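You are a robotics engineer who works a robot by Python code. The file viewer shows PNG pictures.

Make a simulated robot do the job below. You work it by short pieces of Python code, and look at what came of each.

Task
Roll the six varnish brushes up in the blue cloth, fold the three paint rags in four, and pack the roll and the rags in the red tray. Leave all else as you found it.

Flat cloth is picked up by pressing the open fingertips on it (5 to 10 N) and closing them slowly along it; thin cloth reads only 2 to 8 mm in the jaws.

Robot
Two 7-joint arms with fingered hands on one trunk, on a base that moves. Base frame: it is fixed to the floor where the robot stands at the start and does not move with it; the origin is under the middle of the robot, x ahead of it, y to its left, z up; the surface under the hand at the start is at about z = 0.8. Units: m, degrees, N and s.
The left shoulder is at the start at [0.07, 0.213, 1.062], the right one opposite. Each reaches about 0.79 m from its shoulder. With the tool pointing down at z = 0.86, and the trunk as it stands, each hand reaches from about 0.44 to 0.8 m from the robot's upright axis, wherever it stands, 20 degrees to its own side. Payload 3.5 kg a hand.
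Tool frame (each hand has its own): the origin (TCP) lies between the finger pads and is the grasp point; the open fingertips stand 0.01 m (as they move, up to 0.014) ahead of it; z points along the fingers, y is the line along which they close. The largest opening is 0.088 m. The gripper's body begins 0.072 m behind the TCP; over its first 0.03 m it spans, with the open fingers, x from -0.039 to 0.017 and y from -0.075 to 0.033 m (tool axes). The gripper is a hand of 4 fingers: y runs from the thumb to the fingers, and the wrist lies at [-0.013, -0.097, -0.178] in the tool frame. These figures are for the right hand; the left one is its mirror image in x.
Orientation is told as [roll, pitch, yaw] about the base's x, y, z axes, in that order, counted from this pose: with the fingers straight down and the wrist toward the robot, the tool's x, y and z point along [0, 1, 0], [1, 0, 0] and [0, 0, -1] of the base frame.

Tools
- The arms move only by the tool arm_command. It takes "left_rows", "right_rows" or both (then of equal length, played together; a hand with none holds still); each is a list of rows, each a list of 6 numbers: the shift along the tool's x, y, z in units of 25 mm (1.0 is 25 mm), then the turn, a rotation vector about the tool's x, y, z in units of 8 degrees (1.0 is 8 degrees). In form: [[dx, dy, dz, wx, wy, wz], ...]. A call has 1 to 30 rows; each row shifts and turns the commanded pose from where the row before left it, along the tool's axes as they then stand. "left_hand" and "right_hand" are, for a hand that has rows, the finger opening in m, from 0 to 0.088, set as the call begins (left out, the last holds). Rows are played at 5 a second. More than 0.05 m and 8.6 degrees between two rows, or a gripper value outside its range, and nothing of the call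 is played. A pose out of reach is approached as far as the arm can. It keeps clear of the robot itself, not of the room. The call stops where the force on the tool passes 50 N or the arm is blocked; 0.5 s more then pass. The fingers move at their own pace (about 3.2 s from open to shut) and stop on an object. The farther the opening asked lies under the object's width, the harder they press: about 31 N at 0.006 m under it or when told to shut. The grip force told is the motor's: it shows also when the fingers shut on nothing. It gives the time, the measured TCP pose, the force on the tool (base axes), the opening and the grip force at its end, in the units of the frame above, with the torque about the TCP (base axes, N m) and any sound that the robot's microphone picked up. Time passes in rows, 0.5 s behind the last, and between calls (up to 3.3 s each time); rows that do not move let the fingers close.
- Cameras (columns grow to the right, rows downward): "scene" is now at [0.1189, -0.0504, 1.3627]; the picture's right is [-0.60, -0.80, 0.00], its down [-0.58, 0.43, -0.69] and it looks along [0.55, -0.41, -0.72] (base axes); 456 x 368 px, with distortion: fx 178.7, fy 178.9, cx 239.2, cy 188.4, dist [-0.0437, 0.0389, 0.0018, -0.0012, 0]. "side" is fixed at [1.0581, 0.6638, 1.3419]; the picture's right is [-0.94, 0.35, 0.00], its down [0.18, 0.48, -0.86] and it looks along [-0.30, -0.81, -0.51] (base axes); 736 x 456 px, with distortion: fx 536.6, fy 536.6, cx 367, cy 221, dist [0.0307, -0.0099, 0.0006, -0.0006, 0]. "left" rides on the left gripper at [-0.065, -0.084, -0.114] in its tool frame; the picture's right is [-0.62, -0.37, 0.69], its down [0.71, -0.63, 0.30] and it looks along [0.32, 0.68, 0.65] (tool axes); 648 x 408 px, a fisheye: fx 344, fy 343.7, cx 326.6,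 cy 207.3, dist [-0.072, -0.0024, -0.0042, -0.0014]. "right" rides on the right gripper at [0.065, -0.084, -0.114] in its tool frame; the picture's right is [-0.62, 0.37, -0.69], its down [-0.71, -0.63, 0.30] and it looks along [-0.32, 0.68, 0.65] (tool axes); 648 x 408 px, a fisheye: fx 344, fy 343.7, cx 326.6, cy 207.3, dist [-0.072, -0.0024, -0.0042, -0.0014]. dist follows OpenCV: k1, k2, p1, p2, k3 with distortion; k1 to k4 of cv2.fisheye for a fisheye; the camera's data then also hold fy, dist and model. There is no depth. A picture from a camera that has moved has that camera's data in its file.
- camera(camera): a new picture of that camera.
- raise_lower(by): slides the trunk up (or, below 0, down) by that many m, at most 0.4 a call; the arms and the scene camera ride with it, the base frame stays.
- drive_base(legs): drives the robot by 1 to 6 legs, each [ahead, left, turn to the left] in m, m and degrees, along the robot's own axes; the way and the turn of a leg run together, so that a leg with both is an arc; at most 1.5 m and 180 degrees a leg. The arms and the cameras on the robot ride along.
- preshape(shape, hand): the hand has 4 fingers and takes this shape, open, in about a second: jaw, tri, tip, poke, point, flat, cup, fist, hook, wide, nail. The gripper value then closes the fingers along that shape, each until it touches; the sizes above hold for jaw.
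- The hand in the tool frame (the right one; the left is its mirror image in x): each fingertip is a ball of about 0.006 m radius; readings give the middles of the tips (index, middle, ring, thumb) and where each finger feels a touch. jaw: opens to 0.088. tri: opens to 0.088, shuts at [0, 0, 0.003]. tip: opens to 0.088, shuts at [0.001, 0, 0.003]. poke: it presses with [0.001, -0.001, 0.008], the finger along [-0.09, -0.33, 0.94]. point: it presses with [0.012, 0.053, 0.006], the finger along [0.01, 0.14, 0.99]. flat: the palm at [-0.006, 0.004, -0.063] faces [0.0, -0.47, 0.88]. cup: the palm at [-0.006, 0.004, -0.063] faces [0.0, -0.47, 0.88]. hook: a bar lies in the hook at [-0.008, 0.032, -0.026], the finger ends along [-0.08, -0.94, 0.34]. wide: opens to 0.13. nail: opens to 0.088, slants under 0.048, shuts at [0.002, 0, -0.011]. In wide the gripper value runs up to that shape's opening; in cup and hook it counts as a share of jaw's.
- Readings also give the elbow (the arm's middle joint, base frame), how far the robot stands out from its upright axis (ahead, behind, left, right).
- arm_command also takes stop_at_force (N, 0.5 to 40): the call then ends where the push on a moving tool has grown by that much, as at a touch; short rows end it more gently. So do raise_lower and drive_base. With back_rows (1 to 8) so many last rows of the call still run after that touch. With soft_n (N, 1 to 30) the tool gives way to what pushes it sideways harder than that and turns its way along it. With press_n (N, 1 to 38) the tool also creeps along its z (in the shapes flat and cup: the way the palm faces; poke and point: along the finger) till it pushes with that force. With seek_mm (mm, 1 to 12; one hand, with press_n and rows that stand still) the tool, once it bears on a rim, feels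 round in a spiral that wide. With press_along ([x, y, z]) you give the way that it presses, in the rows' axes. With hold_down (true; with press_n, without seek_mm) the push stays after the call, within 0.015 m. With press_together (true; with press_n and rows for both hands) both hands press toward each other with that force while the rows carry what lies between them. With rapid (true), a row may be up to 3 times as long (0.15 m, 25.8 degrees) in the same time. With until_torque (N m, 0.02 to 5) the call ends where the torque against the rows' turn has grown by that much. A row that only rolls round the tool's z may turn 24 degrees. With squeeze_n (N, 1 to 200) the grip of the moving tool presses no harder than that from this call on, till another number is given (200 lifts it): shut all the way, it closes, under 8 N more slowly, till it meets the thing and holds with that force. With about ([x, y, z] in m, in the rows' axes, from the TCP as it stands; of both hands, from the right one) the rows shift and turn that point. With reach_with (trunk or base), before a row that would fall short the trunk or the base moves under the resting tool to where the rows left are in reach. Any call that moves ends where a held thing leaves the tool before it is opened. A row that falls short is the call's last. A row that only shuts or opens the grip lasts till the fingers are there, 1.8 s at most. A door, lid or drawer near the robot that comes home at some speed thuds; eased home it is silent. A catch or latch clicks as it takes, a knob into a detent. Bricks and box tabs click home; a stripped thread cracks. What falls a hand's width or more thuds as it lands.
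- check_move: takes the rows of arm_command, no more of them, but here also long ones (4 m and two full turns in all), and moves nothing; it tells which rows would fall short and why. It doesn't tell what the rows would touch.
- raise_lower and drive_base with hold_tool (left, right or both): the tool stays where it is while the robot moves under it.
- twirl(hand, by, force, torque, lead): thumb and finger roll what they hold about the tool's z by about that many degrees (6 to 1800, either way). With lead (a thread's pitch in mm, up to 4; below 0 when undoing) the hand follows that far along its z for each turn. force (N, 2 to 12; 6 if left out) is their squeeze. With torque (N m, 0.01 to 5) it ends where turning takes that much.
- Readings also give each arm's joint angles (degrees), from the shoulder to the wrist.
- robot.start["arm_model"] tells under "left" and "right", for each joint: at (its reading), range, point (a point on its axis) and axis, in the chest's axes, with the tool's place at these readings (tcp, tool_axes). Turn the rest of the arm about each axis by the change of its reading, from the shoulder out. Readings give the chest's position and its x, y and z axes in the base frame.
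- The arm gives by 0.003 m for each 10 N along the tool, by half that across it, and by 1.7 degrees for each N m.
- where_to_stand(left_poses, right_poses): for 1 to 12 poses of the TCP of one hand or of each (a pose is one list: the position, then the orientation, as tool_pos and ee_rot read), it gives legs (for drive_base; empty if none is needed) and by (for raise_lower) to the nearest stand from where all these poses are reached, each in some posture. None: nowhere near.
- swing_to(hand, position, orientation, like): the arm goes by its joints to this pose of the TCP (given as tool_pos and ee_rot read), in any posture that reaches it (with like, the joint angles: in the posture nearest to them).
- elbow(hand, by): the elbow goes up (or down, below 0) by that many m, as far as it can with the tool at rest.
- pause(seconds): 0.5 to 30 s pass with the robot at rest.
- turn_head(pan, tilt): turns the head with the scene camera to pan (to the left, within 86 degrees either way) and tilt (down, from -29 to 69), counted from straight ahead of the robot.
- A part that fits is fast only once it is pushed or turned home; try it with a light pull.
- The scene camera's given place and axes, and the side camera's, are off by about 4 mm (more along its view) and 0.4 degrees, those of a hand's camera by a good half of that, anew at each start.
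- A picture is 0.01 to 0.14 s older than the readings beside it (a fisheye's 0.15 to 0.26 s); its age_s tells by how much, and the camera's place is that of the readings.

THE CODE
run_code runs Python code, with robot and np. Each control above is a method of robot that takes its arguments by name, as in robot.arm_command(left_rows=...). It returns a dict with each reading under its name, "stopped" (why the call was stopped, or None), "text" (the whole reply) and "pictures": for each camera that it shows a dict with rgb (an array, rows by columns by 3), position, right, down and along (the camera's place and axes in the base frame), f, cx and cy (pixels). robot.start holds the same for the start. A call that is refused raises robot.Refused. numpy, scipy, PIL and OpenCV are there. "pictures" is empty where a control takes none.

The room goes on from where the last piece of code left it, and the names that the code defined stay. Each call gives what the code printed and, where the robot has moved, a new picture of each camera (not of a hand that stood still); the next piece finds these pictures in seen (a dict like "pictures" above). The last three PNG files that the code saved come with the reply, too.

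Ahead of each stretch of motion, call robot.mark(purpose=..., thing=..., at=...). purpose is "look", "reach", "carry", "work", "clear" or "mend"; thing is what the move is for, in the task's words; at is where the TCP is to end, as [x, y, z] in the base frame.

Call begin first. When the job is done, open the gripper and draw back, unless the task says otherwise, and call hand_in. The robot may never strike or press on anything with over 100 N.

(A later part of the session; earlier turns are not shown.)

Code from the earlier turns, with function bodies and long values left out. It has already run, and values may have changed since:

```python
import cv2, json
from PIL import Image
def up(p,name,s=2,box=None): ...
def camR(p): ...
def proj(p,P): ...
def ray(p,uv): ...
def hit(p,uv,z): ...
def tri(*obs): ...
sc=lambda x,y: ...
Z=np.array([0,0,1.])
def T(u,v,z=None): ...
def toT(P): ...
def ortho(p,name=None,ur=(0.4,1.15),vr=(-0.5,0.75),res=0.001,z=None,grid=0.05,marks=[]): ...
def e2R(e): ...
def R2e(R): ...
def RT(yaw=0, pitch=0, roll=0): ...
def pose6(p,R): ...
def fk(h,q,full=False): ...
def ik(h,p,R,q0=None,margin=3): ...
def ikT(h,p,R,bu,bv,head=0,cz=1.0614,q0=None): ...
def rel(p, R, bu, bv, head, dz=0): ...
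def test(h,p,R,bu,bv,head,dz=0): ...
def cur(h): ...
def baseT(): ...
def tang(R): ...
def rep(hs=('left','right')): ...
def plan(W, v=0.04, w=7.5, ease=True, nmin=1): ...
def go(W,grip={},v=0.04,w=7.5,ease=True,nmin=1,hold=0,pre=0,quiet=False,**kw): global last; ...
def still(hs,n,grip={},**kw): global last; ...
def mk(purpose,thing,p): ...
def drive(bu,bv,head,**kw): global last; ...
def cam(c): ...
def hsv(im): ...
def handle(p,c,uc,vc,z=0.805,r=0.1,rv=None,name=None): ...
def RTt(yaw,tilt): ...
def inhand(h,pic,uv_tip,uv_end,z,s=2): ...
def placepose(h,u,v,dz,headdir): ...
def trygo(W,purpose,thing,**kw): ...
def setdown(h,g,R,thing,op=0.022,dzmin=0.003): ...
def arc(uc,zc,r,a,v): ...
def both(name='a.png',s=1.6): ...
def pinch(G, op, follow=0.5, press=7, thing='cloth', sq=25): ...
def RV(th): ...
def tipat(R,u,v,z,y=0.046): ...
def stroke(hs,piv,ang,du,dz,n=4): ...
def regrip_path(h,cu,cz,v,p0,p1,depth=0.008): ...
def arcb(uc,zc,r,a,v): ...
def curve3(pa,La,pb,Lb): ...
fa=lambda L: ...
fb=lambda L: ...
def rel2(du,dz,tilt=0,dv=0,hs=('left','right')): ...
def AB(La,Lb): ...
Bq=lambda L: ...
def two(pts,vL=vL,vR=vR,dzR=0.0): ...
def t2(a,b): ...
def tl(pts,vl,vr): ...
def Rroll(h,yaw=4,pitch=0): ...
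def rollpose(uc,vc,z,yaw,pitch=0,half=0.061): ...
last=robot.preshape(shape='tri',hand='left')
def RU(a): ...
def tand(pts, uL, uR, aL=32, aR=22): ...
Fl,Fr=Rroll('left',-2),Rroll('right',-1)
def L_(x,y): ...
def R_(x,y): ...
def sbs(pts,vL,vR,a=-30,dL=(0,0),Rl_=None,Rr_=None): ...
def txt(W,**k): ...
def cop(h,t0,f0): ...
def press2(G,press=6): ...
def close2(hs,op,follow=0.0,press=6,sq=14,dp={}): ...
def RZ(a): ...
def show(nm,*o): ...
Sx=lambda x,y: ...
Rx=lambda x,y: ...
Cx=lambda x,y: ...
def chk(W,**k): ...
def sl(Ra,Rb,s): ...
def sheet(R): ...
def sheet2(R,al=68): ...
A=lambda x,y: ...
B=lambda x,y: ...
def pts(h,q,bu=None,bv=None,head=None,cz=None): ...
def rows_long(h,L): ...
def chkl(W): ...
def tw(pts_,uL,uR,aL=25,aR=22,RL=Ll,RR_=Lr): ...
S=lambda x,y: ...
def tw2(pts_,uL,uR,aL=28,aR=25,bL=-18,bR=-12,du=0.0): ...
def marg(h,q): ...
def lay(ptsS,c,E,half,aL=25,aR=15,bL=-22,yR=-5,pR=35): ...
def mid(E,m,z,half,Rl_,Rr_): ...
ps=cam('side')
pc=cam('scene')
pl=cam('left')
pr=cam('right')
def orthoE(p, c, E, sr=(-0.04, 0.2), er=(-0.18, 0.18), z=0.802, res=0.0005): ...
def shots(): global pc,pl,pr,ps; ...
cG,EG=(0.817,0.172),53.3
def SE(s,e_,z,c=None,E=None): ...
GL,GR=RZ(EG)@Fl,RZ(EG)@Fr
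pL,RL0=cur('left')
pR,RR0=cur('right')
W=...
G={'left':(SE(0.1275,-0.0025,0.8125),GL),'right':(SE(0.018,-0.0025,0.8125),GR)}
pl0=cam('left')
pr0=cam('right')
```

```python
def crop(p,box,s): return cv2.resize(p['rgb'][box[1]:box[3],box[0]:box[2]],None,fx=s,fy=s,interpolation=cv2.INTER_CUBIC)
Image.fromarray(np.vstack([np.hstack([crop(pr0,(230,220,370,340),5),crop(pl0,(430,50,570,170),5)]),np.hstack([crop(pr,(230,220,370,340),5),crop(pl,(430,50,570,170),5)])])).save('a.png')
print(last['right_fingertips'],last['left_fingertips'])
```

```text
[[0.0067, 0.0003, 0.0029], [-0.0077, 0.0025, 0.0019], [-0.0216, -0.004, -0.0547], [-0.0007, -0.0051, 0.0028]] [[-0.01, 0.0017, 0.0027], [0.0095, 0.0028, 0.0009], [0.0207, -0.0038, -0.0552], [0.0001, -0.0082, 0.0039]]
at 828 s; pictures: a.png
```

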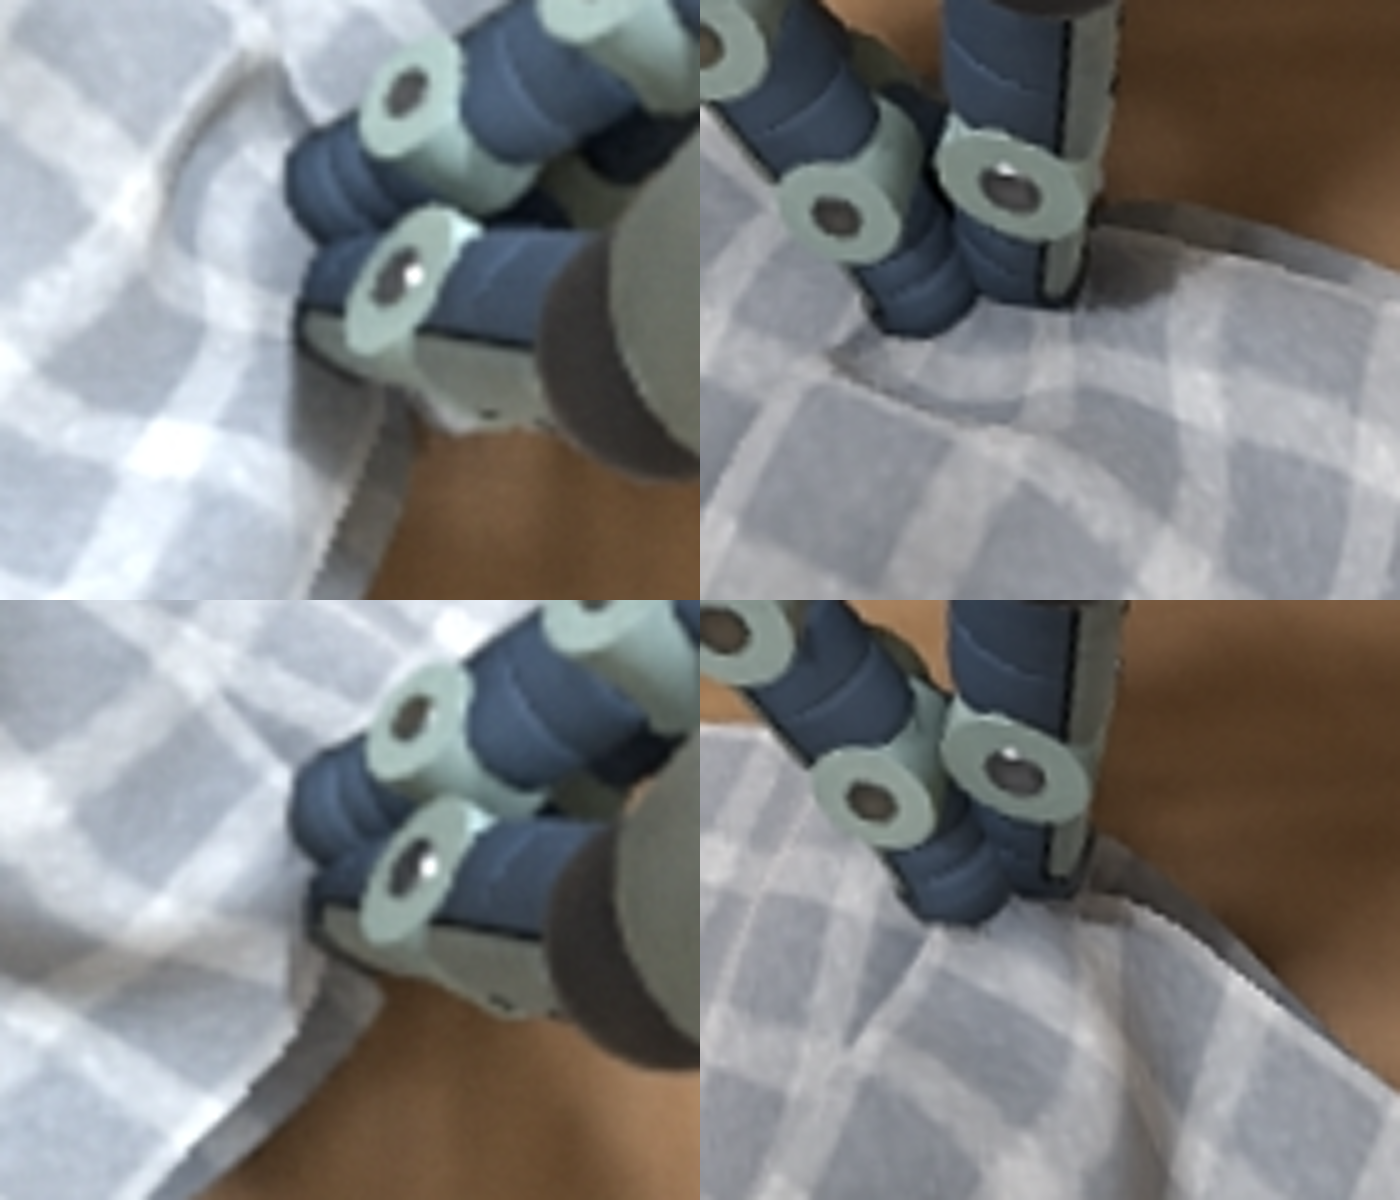

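```python
def slot(ptsU,vc,roll,half=0.055,a=30):
    return {'left':[(T(u,vc+half,z),RV(a*s)@RU(roll)@Fl) for u,z,s in ptsU],'right':[(T(u,vc-half,z),RV(a*s)@RU(roll)@Fr) for u,z,s in ptsU]}
ptsU=[(0.555,1.03,0.5),(0.555,0.945,0.8),(0.61,0.925,1),(0.66,0.893,1),(0.728,0.822,1)]
ql=np.array(last['left_joint angles']);qr=np.array(last['right_joint angles'])
def feas(W,bu,bv,hd,cz=1.148,q0={}):
    out={}
    for h,L in W.items():
        q=q0.get(h,np.array([120,10,45,100,40,-20,-30.]));o=[]
        for p,R in L:
            q,e=ikT(h,p,R,bu,bv,hd,cz,q);o.append((e,q))
        out[h]=o
    return out
for bu,bv,hd in [(0.22,0.33,20),(0.22,0.33,35),(0.26,0.33,30),(0.30,0.32,30),(0.16,0.33,25),(0.26,0.25,35)]:
    o=feas(slot(ptsU,0.662,13),bu,bv,hd)
    print(bu,bv,hd)
    for h in o: print('   ',h,[round(e) for e,q in o[h]],o[h][0][1].round(),o[h][2][1].round(),o[h][-1][1].round())
```

```text
0.22 0.33 20
    left [0, 0, 0, 0, 0] [149.  44.  39. 114.  54. -21. -56.] [124.  25.  37.  89.  49. -28. -59.] [ 94.   0.  21.  34.  31. -51. -57.]
    right [0, 0, 0, 0, 0] [133.  -7.  73. 102.  57.  -6.  44.] [114.  -2.  61.  89.  44.  -8.  31.] [ 96.  -8.  47.  54.  32. -20.  13.]
0.22 0.33 35
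    left [0, 0, 0, 0, 24] [140.  22.  43. 101.  39. -27. -55.] [119.   0.  35.  70.  39. -41. -58.] [ 83. -18.   0.  11.  -0. -62. -28.]
    right [0, 0, 0, 0, 0] [138.   6.  66. 116.  58.  -5.  55.] [120.  15.  54. 106.  43.  -2.  39.] [103.  15.  44.  78.  30.  -8.  19.]
0.26 0.33 30
    left [0, 0, 0, 0, 0] [148.  35.  40. 114.  45. -23. -54.] [125.  15.  37.  90.  43. -30. -57.] [ 95.  -9.  20.  35.  29. -51. -55.]
    right [0, 0, 0, 0, 0] [138.  -2.  72. 115.  59.  -6.  59.] [119.   7.  59. 107.  44.  -1.  44.] [103.   8.  46.  81.  31.  -5.  22.]
0.3 0.32 30
    left [0, 0, 0, 0, 0] [153.  42.  37. 121.  48. -22. -57.] [128.  22.  37.  99.  44. -26. -58.] [102.   1.  31.  55.  36. -37. -61.]
    right [0, 0, 0, 0, 0] [140.  -8.  77. 114.  61.  -7.  65.] [120.   2.  62. 109.  46.   1.  51.] [104.   5.  47.  87.  33.  -0.  28.]
0.16 0.33 25
    left [0, 0, 0, 0, 36] [141.  25.  36.  96.  40. -28. -54.] [117.   4.  28.  63.  38. -45. -57.] [ 84.  -9.   1.  11.  -0. -59. -27.]
    right [0, 0, 0, 0, 0] [131.   2.  66. 100.  55.  -6.  37.] [113.   5.  57.  84.  43. -12.  23.] [ 92.  -5.  41.  39.  29. -30.   9.]
0.26 0.25 35
    left [0, 0, 0, 0, 18] [142.  31.  34.  98.  39. -31. -67.] [119.   9.  30.  70.  39. -42. -68.] [ 84.  -9.   2.  11.  -0. -63. -37.]
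    right [0, 0, 0, 0, 0] [133.  -9.  71.  97.  63.  -8.  53.] [115.   1.  60.  91.  47.  -5.  42.] [ 99.   1.  47.  65.  34. -11.  23.]
at 828 s; pictures: none, as the robot has not moved
```

```python
def pair(m,E,z,half=0.0548,a=0,roll=0):
    n=np.array([-np.sin(np.radians(E)),np.cos(np.radians(E))]);m=np.array(m);Q=RZ(E)@RV(a)@RU(roll)
    return {'left':[(T(*(m+half*n),z),Q@Fl)],'right':[(T(*(m-half*n),z),Q@Fr)]}
def cat(*Ws): return {h:sum([W[h] for W in Ws],[]) for h in Ws[0]}
W=cat(pair((0.757,0.213),53,0.94),pair((0.745,0.27),25,1.02),pair((0.685,0.405),-22,1.04,a=12,roll=6))
print(txt(W,v=0.03))
if trygo(W,'carry','gray paint rag',v=0.03,hold=1):
    shots();both();up(ps,'b.png',3,(250,50,600,350));up(pc,'c.png',5,(120,100,320,280))
```

```text
14 rows: every row is in reach
L t 832.3 uvz [0.7042 0.4545 1.0402] ypr [-30.9 -12.9  -3. ] F [-0.8, -0.5, -1.3] gap 0.0 grip 14.2 q [150, 55, 45, 118, 58, -22, -56] {}
R t 832.3 uvz [0.6642 0.3548 1.04  ] ypr [-12.7 -10.8  14.9] F [0.9, 1.8, -0.4] gap 0.0 grip 14.1 q [145, -13, 70, 102, 54, -17, 49] {}
at 833 s; pictures: scene, right, left, side, a.png, b.png, c.png
```

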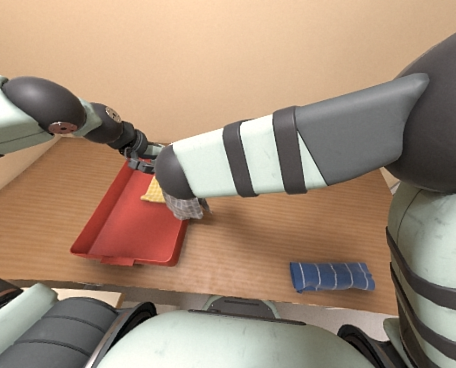

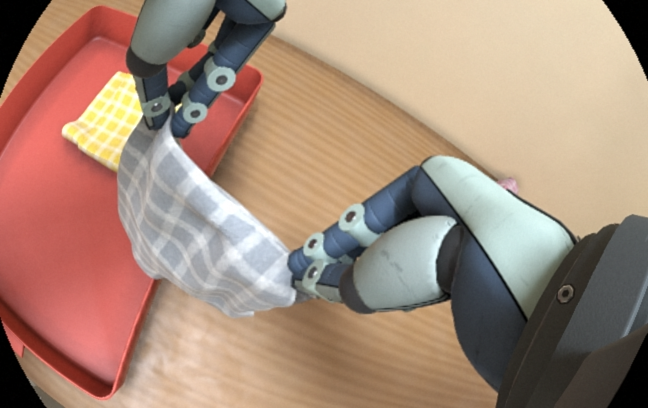

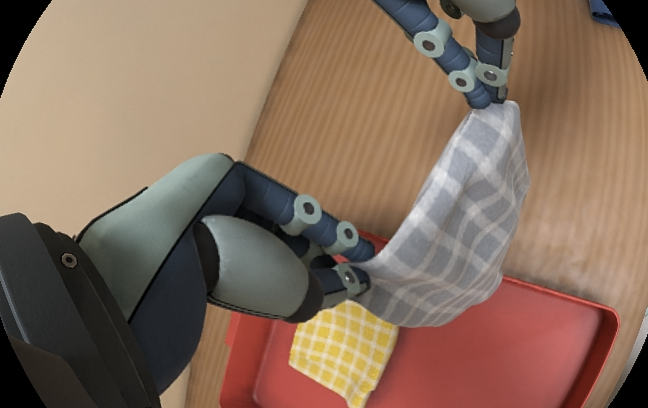

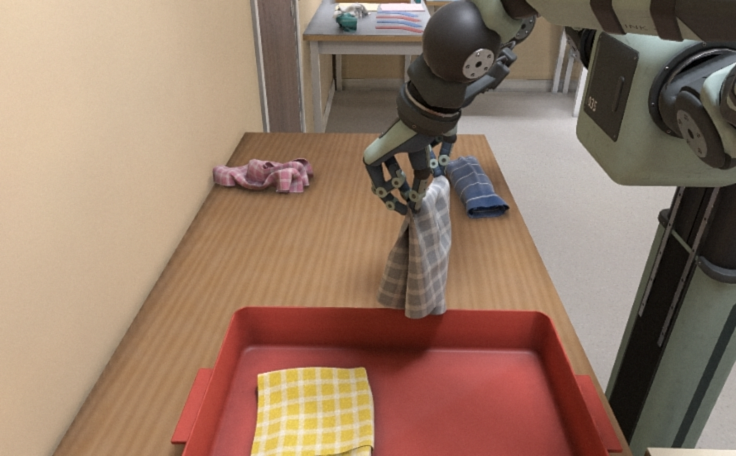

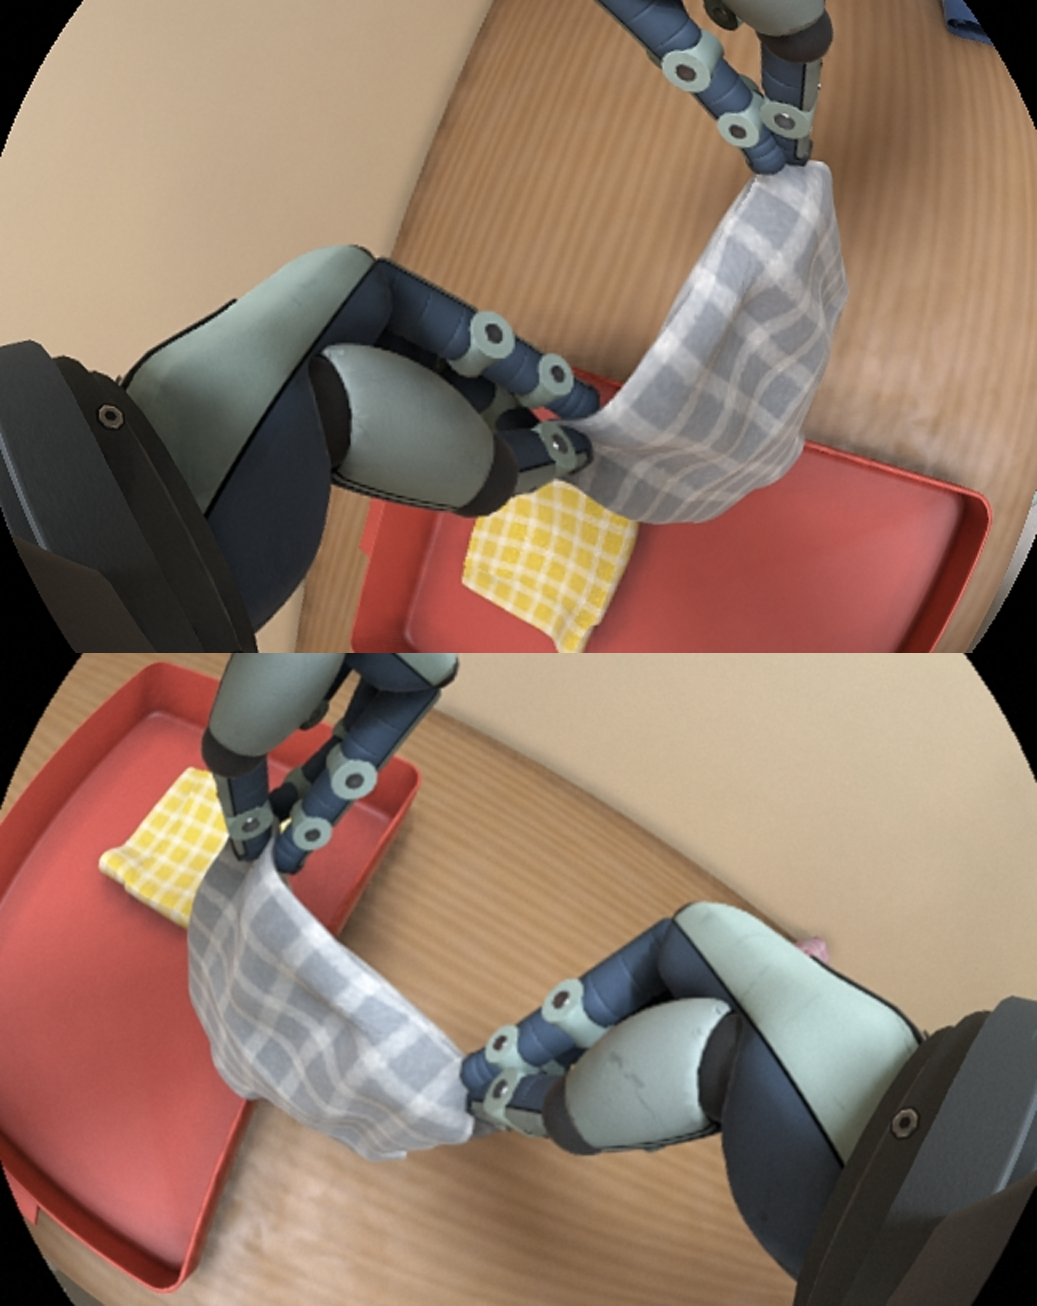

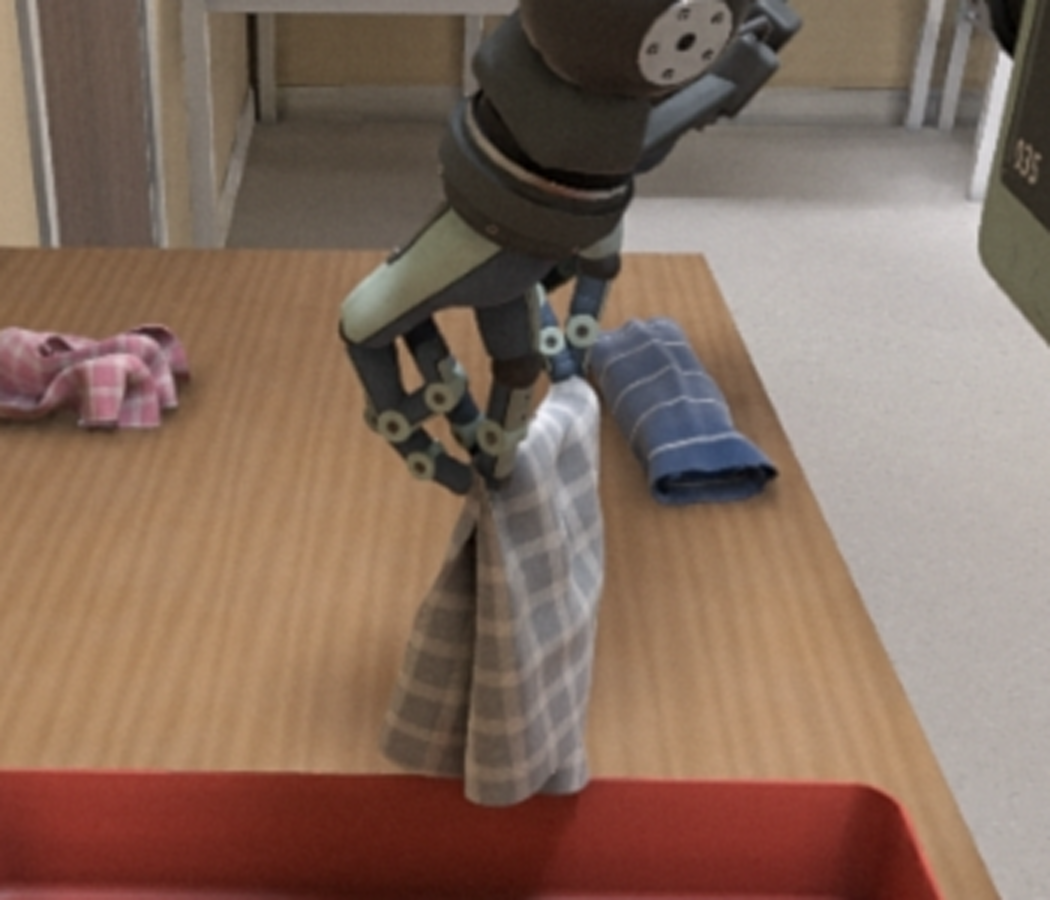

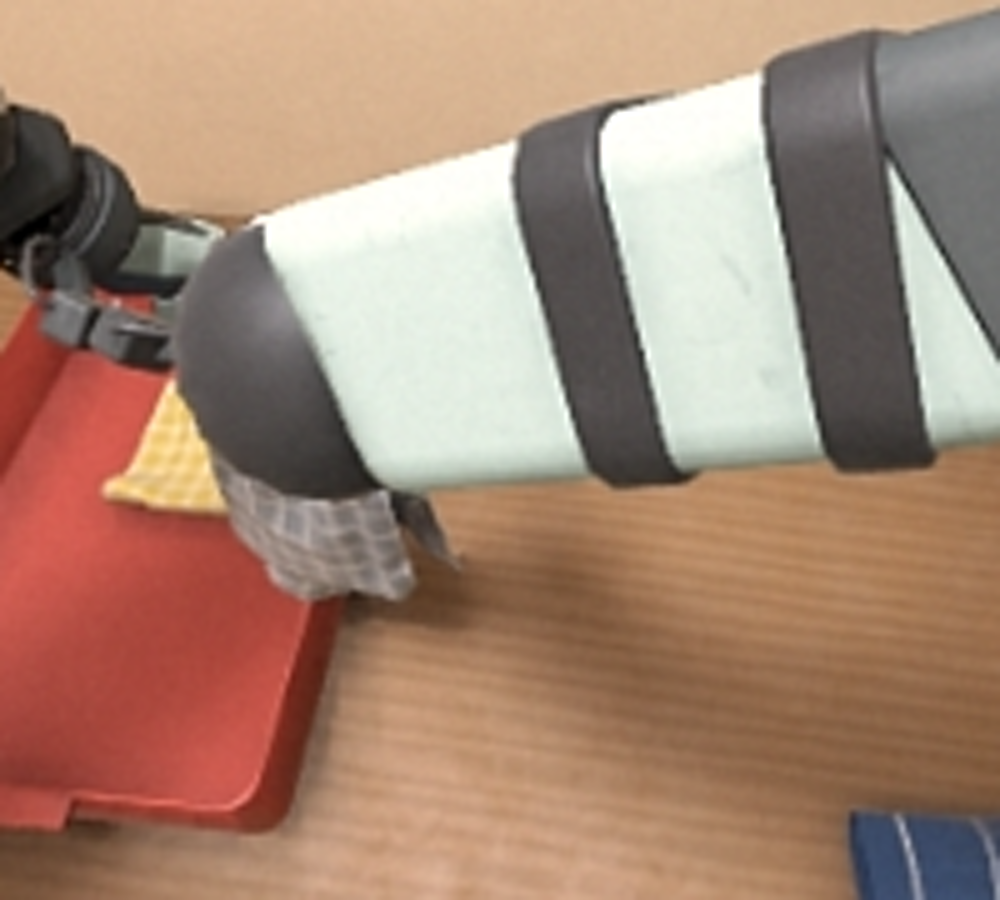

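```python
mk('carry','gray paint rag',T(0.555,0.717,1.04))
drive(0.255,0.325,22);rep()
shots();both();up(pc,'c.png',2.5)
```

```text
base [ 0.2558  0.329  22.4   ] None chest z 1.1476
L t 836.1 uvz [0.5592 0.7162 1.04  ] ypr [ -8.6 -12.8  -3.1] F [-0.6, -1.0, -1.0] gap 0.0 grip 14.1 q [150, 55, 45, 118, 58, -22, -56] {}
R t 836.1 uvz [0.5598 0.6087 1.0401] ypr [  9.5 -10.8  14.8] F [0.4, 1.3, 0.2] gap 0.0 grip 14.0 q [133, -11, 81, 99, 71, -10, 42] {}
at 837 s; pictures: scene, right, left, side, a.png, c.png
```

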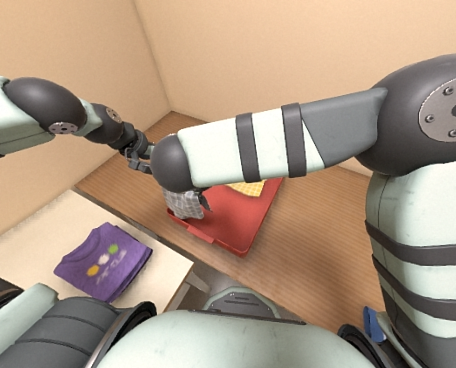

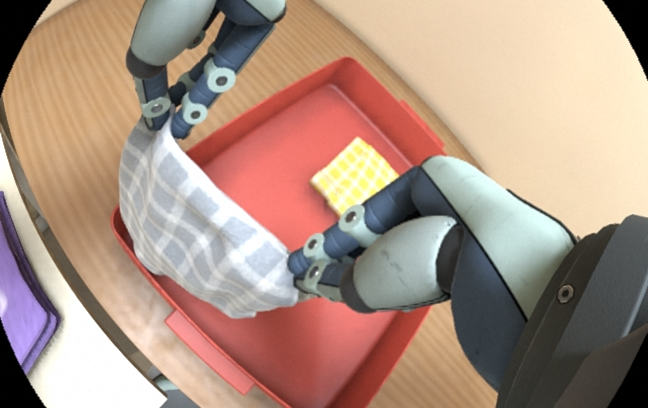

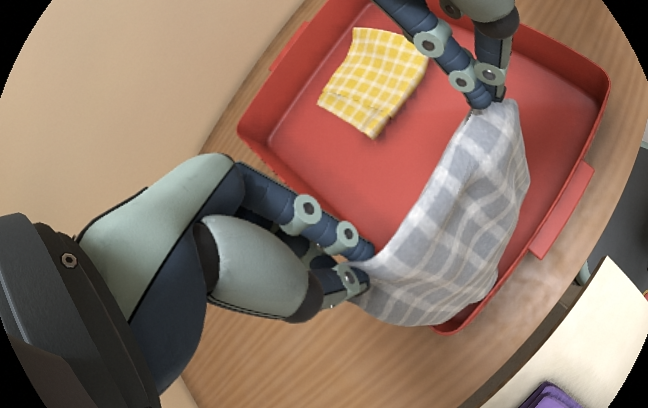

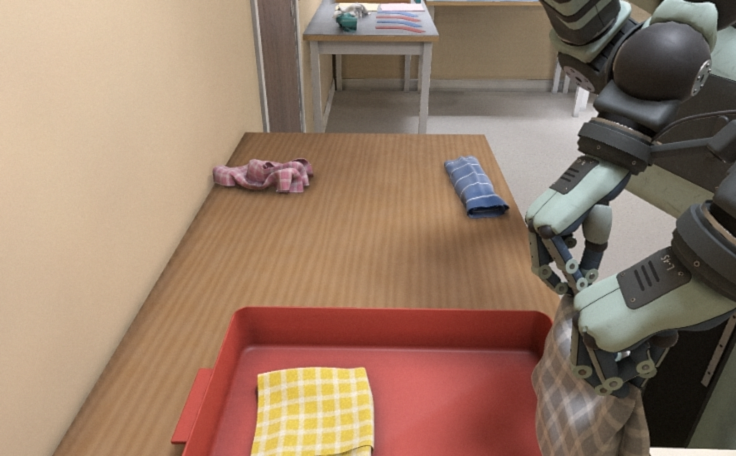

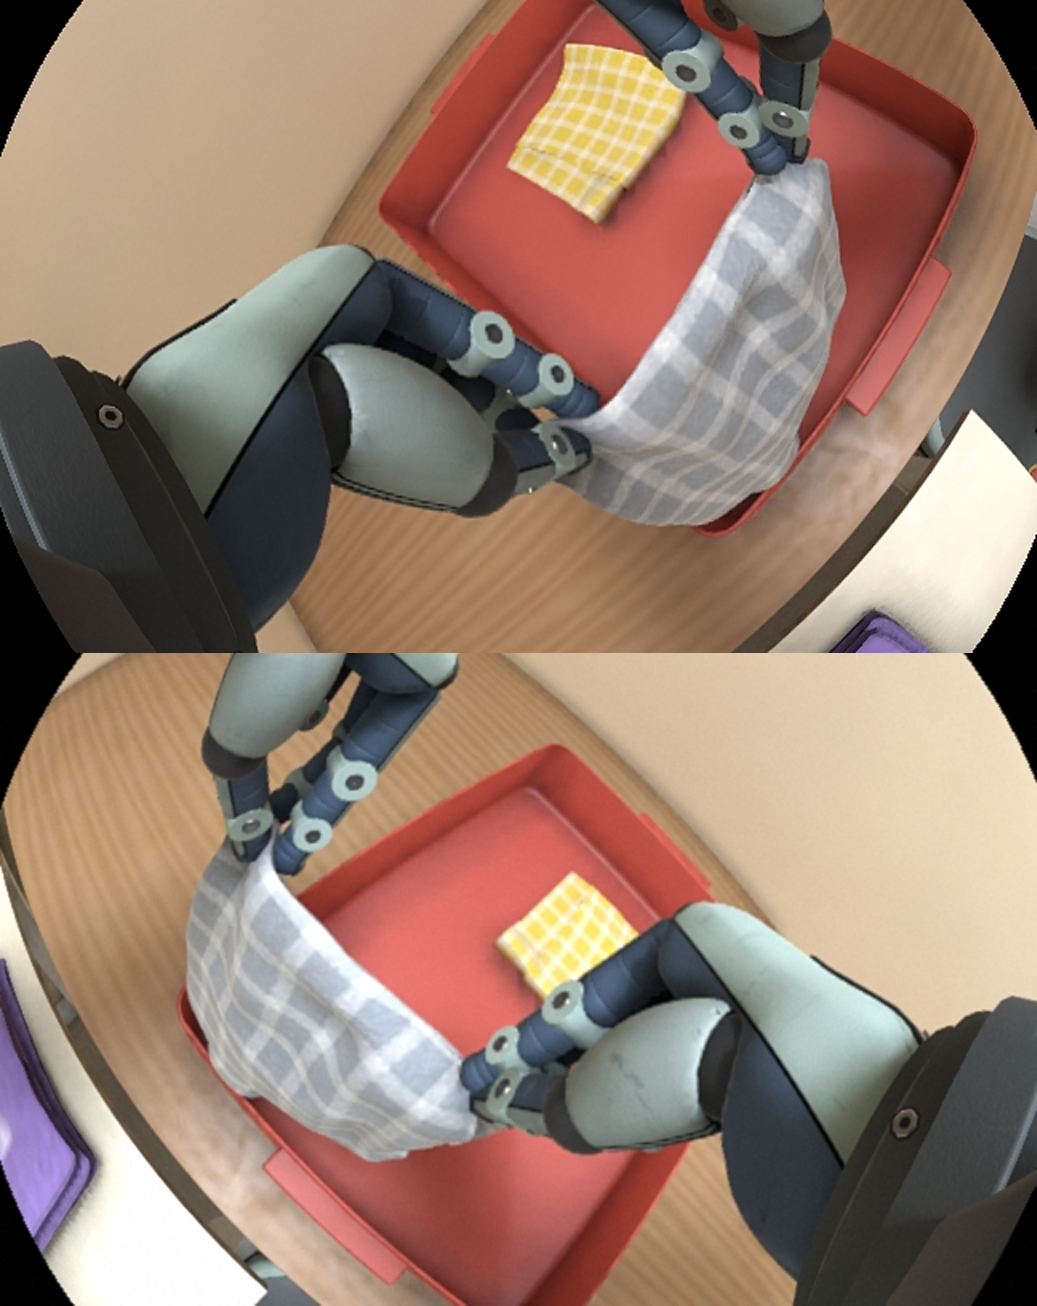

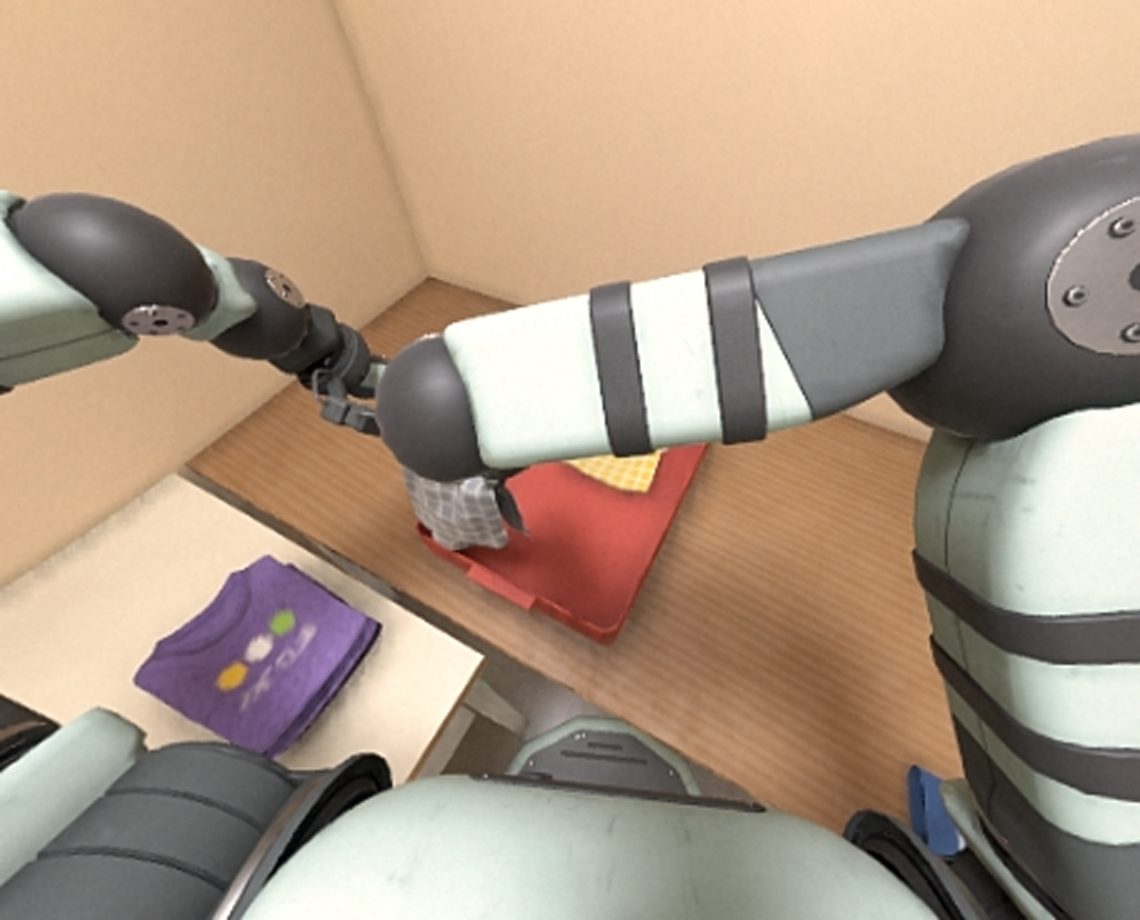

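```python
Image.fromarray(np.hstack([ortho(p,None,ur=(0.47,0.97),vr=(0.40,0.80),res=0.0007,z=z) for p,z in ((pl,0.873),(pr,0.873),(pl,0.81))])).save('a.png')
```

```text
at 837 s; pictures: a.png
```

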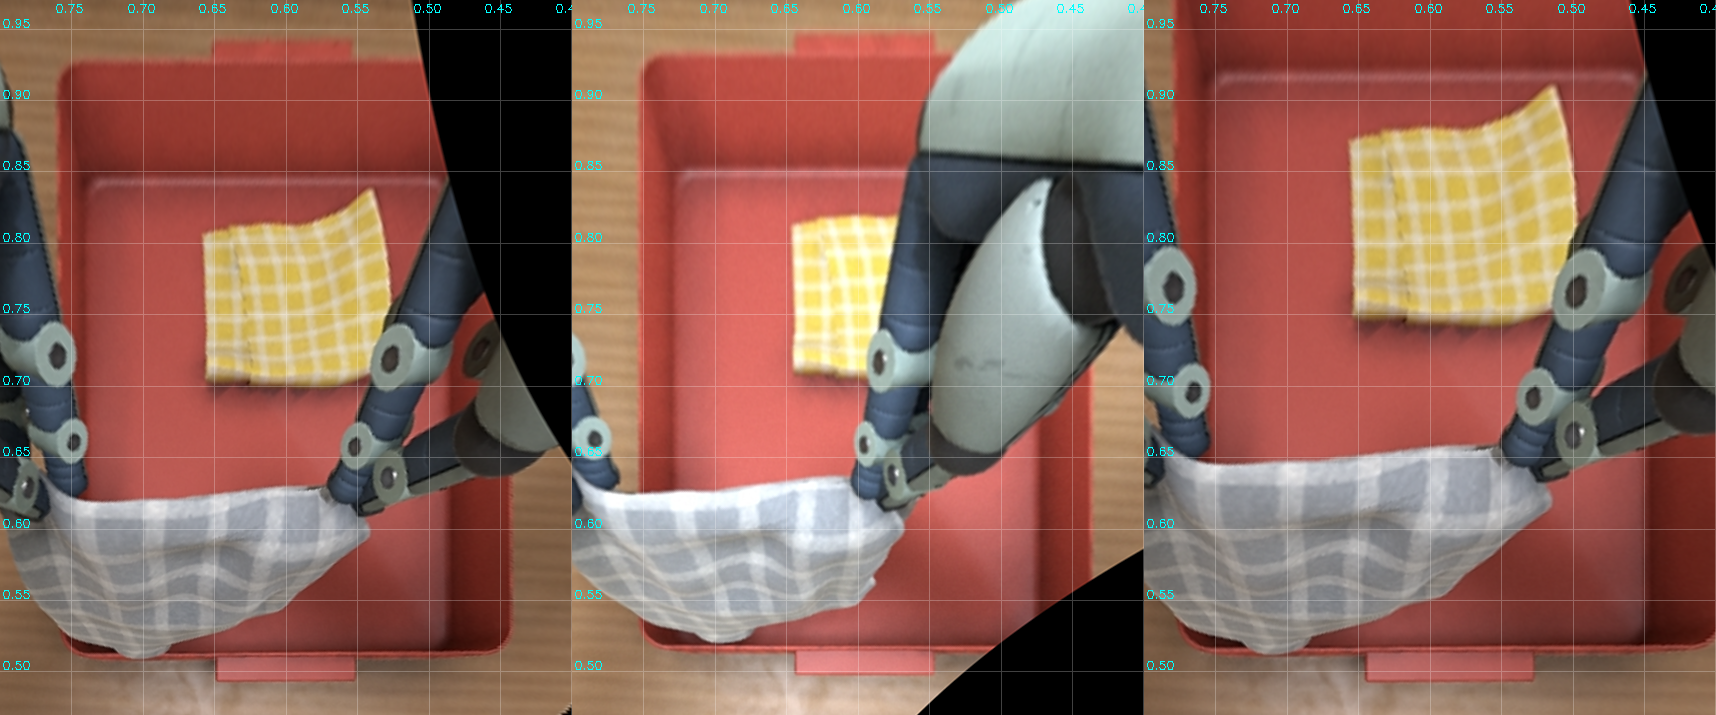

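```python
up(pc,'a.png',10,(150,170,230,235))
show('near open corner',(pr,R_(407,1155)),(pc,(508/2.5,546/2.5)))
show('near mid',(pr,R_(235,1092)),(pc,(450/2.5,550/2.5)))
```

```text
near open corner [0.5456 0.5981 0.9129] [0.01 0.01]
near mid [0.5129 0.6879 0.8598] [0.004 0.004]
at 837 s; pictures: a.png
```

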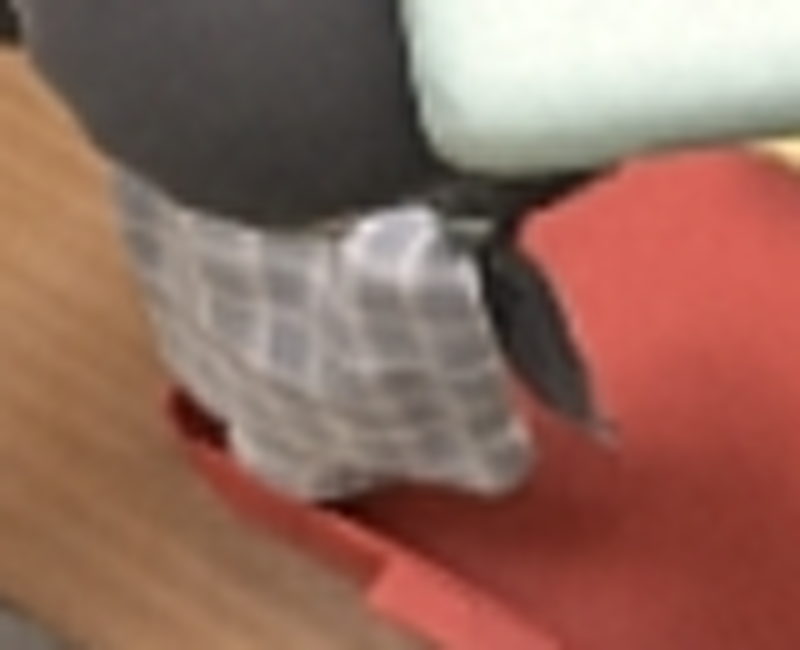

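```python
W=slot([(0.572,0.99,0.6),(0.575,0.94,0.9),(0.655,0.927,1),(0.70,0.895,1),(0.724,0.856,1),(0.733,0.830,1)],0.661,13,half=0.0545)
print(txt(W,v=0.022))
if trygo(W,'carry','gray paint rag',v=0.022,hold=1):
    shots();both();up(ps,'b.png',3,(330,280,660,456));up(pc,'c.png',6,(150,130,310,270))
```

```text
15 rows: every row is in reach
L t 842.5 uvz [0.7331 0.716  0.8299] ypr [-10.2 -31.5   0.9] F [-0.2, -1.1, -0.9] gap 0.0 grip 14.4 q [101, 6, 34, 50, 43, -38, -64] {}
R t 842.5 uvz [0.7337 0.6067 0.8297] ypr [ 10.  -27.7  24.8] F [0.2, 1.6, 0.7] gap 0.0 grip 14.3 q [98, 0, 57, 69, 40, -8, 12] {}
at 843 s; pictures: scene, right, left, side, a.png, b.png, c.png
```

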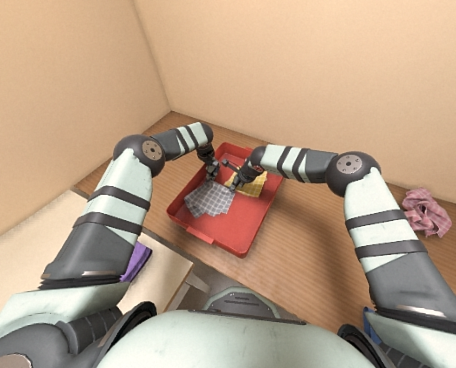

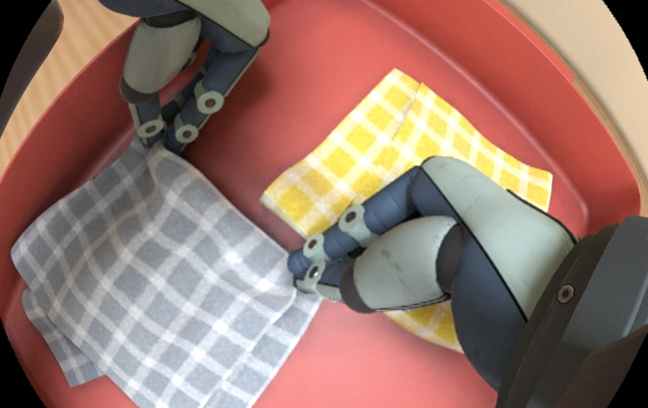

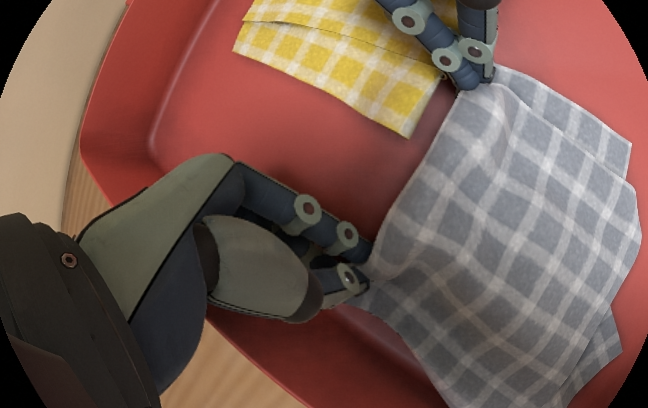

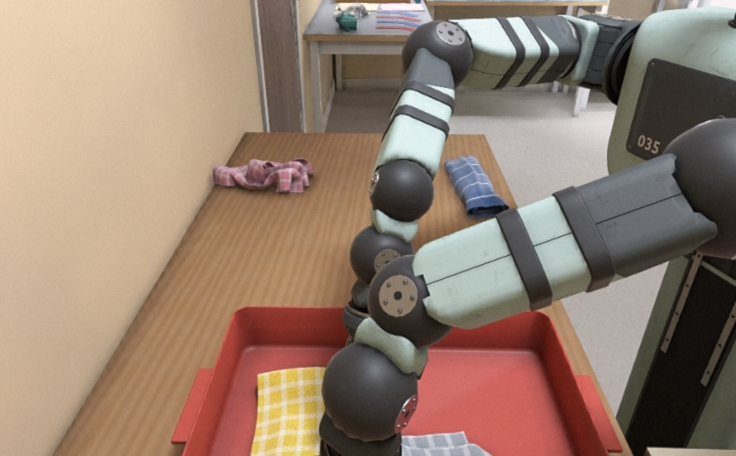

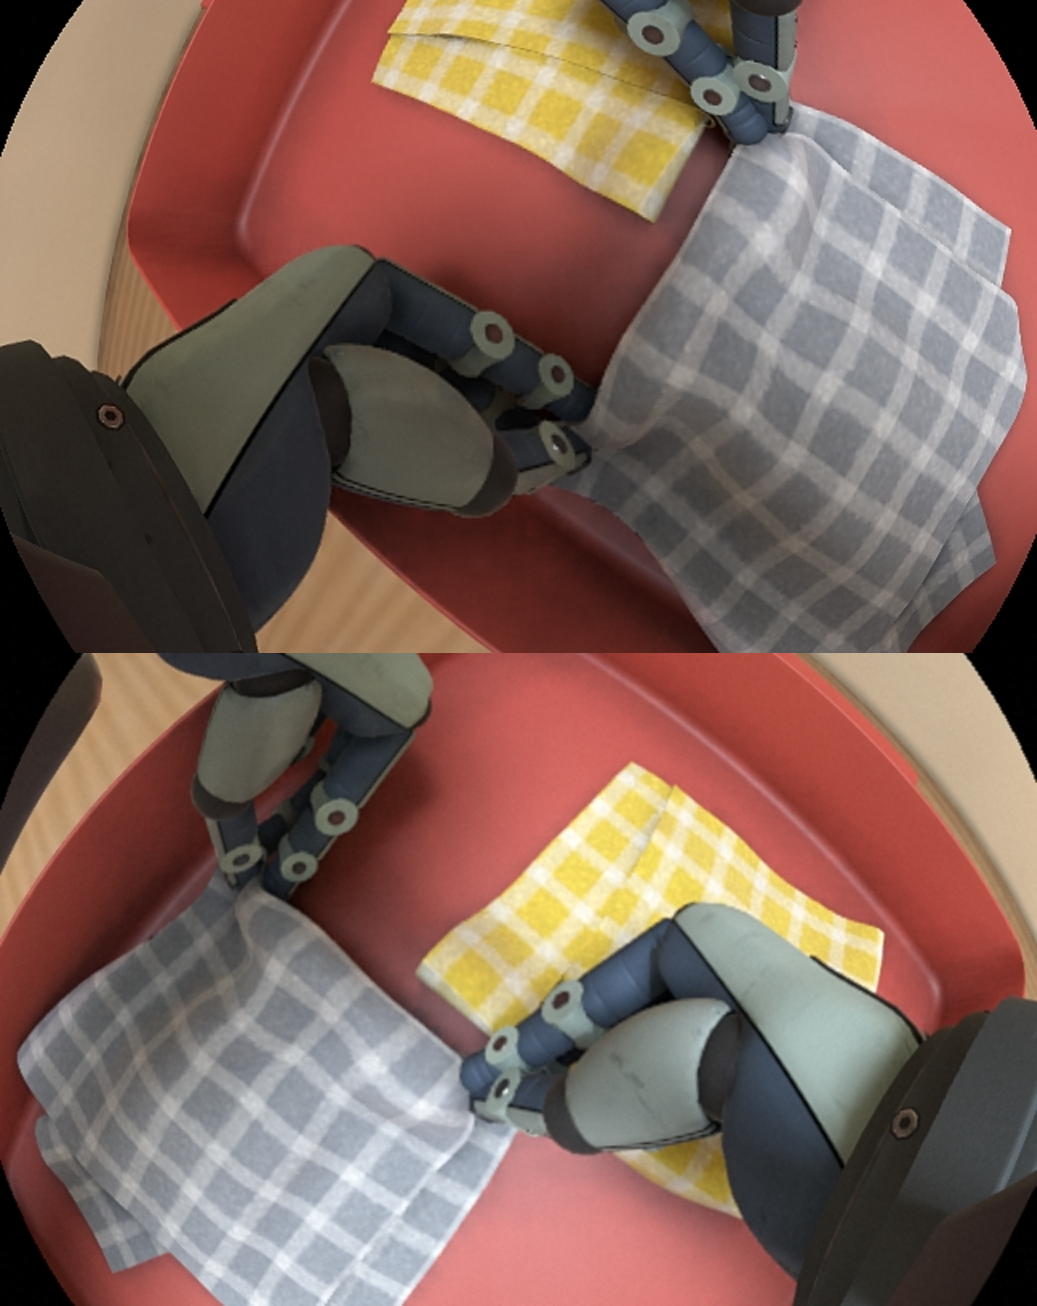

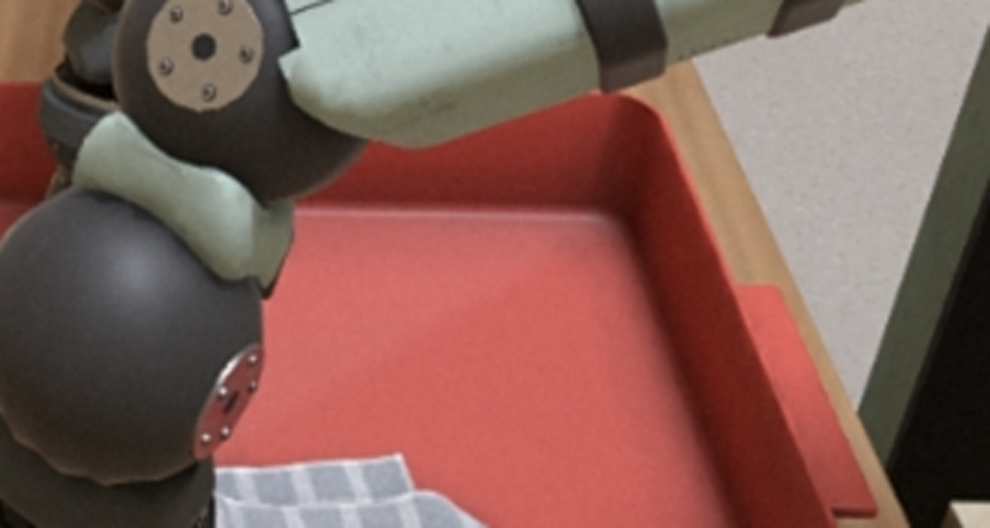

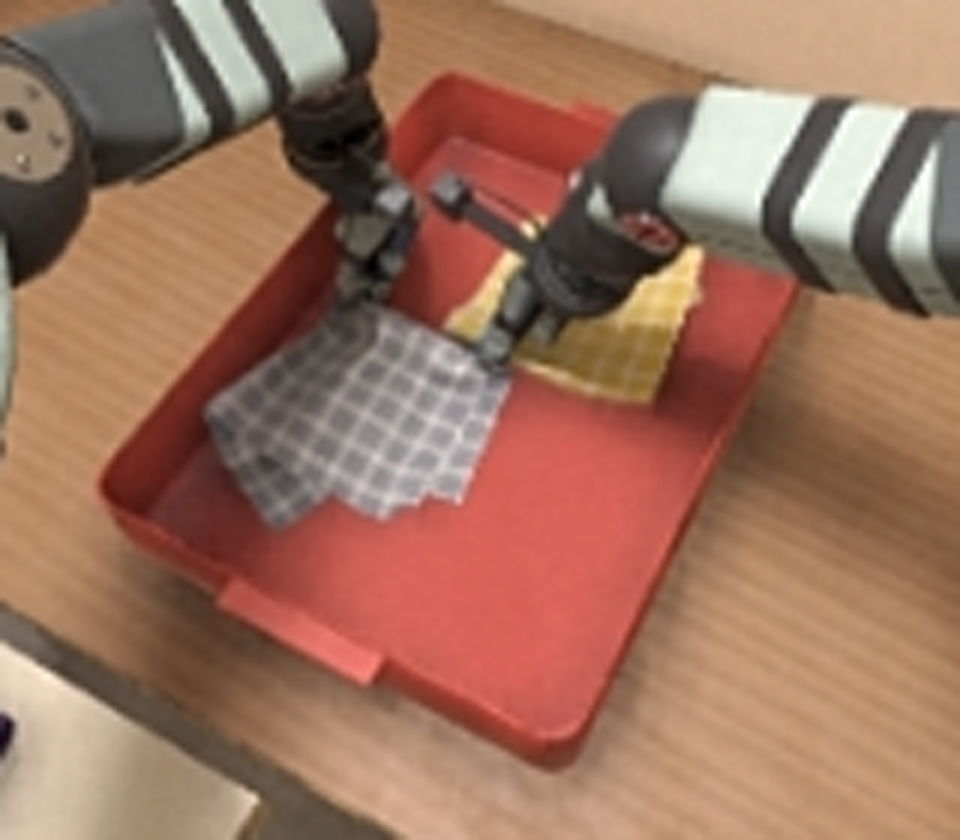

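```python
Image.fromarray(np.hstack([ortho(p,None,ur=(0.52,0.78),vr=(0.54,0.78),res=0.0004,z=0.81) for p in (pl,pr,pc)])).save('a.png')
Image.fromarray(np.hstack([crop(pr,(230,220,370,340),5),crop(pl,(430,20,570,140),5)])).save('b.png')
```

```text
at 843 s; pictures: a.png, b.png
```

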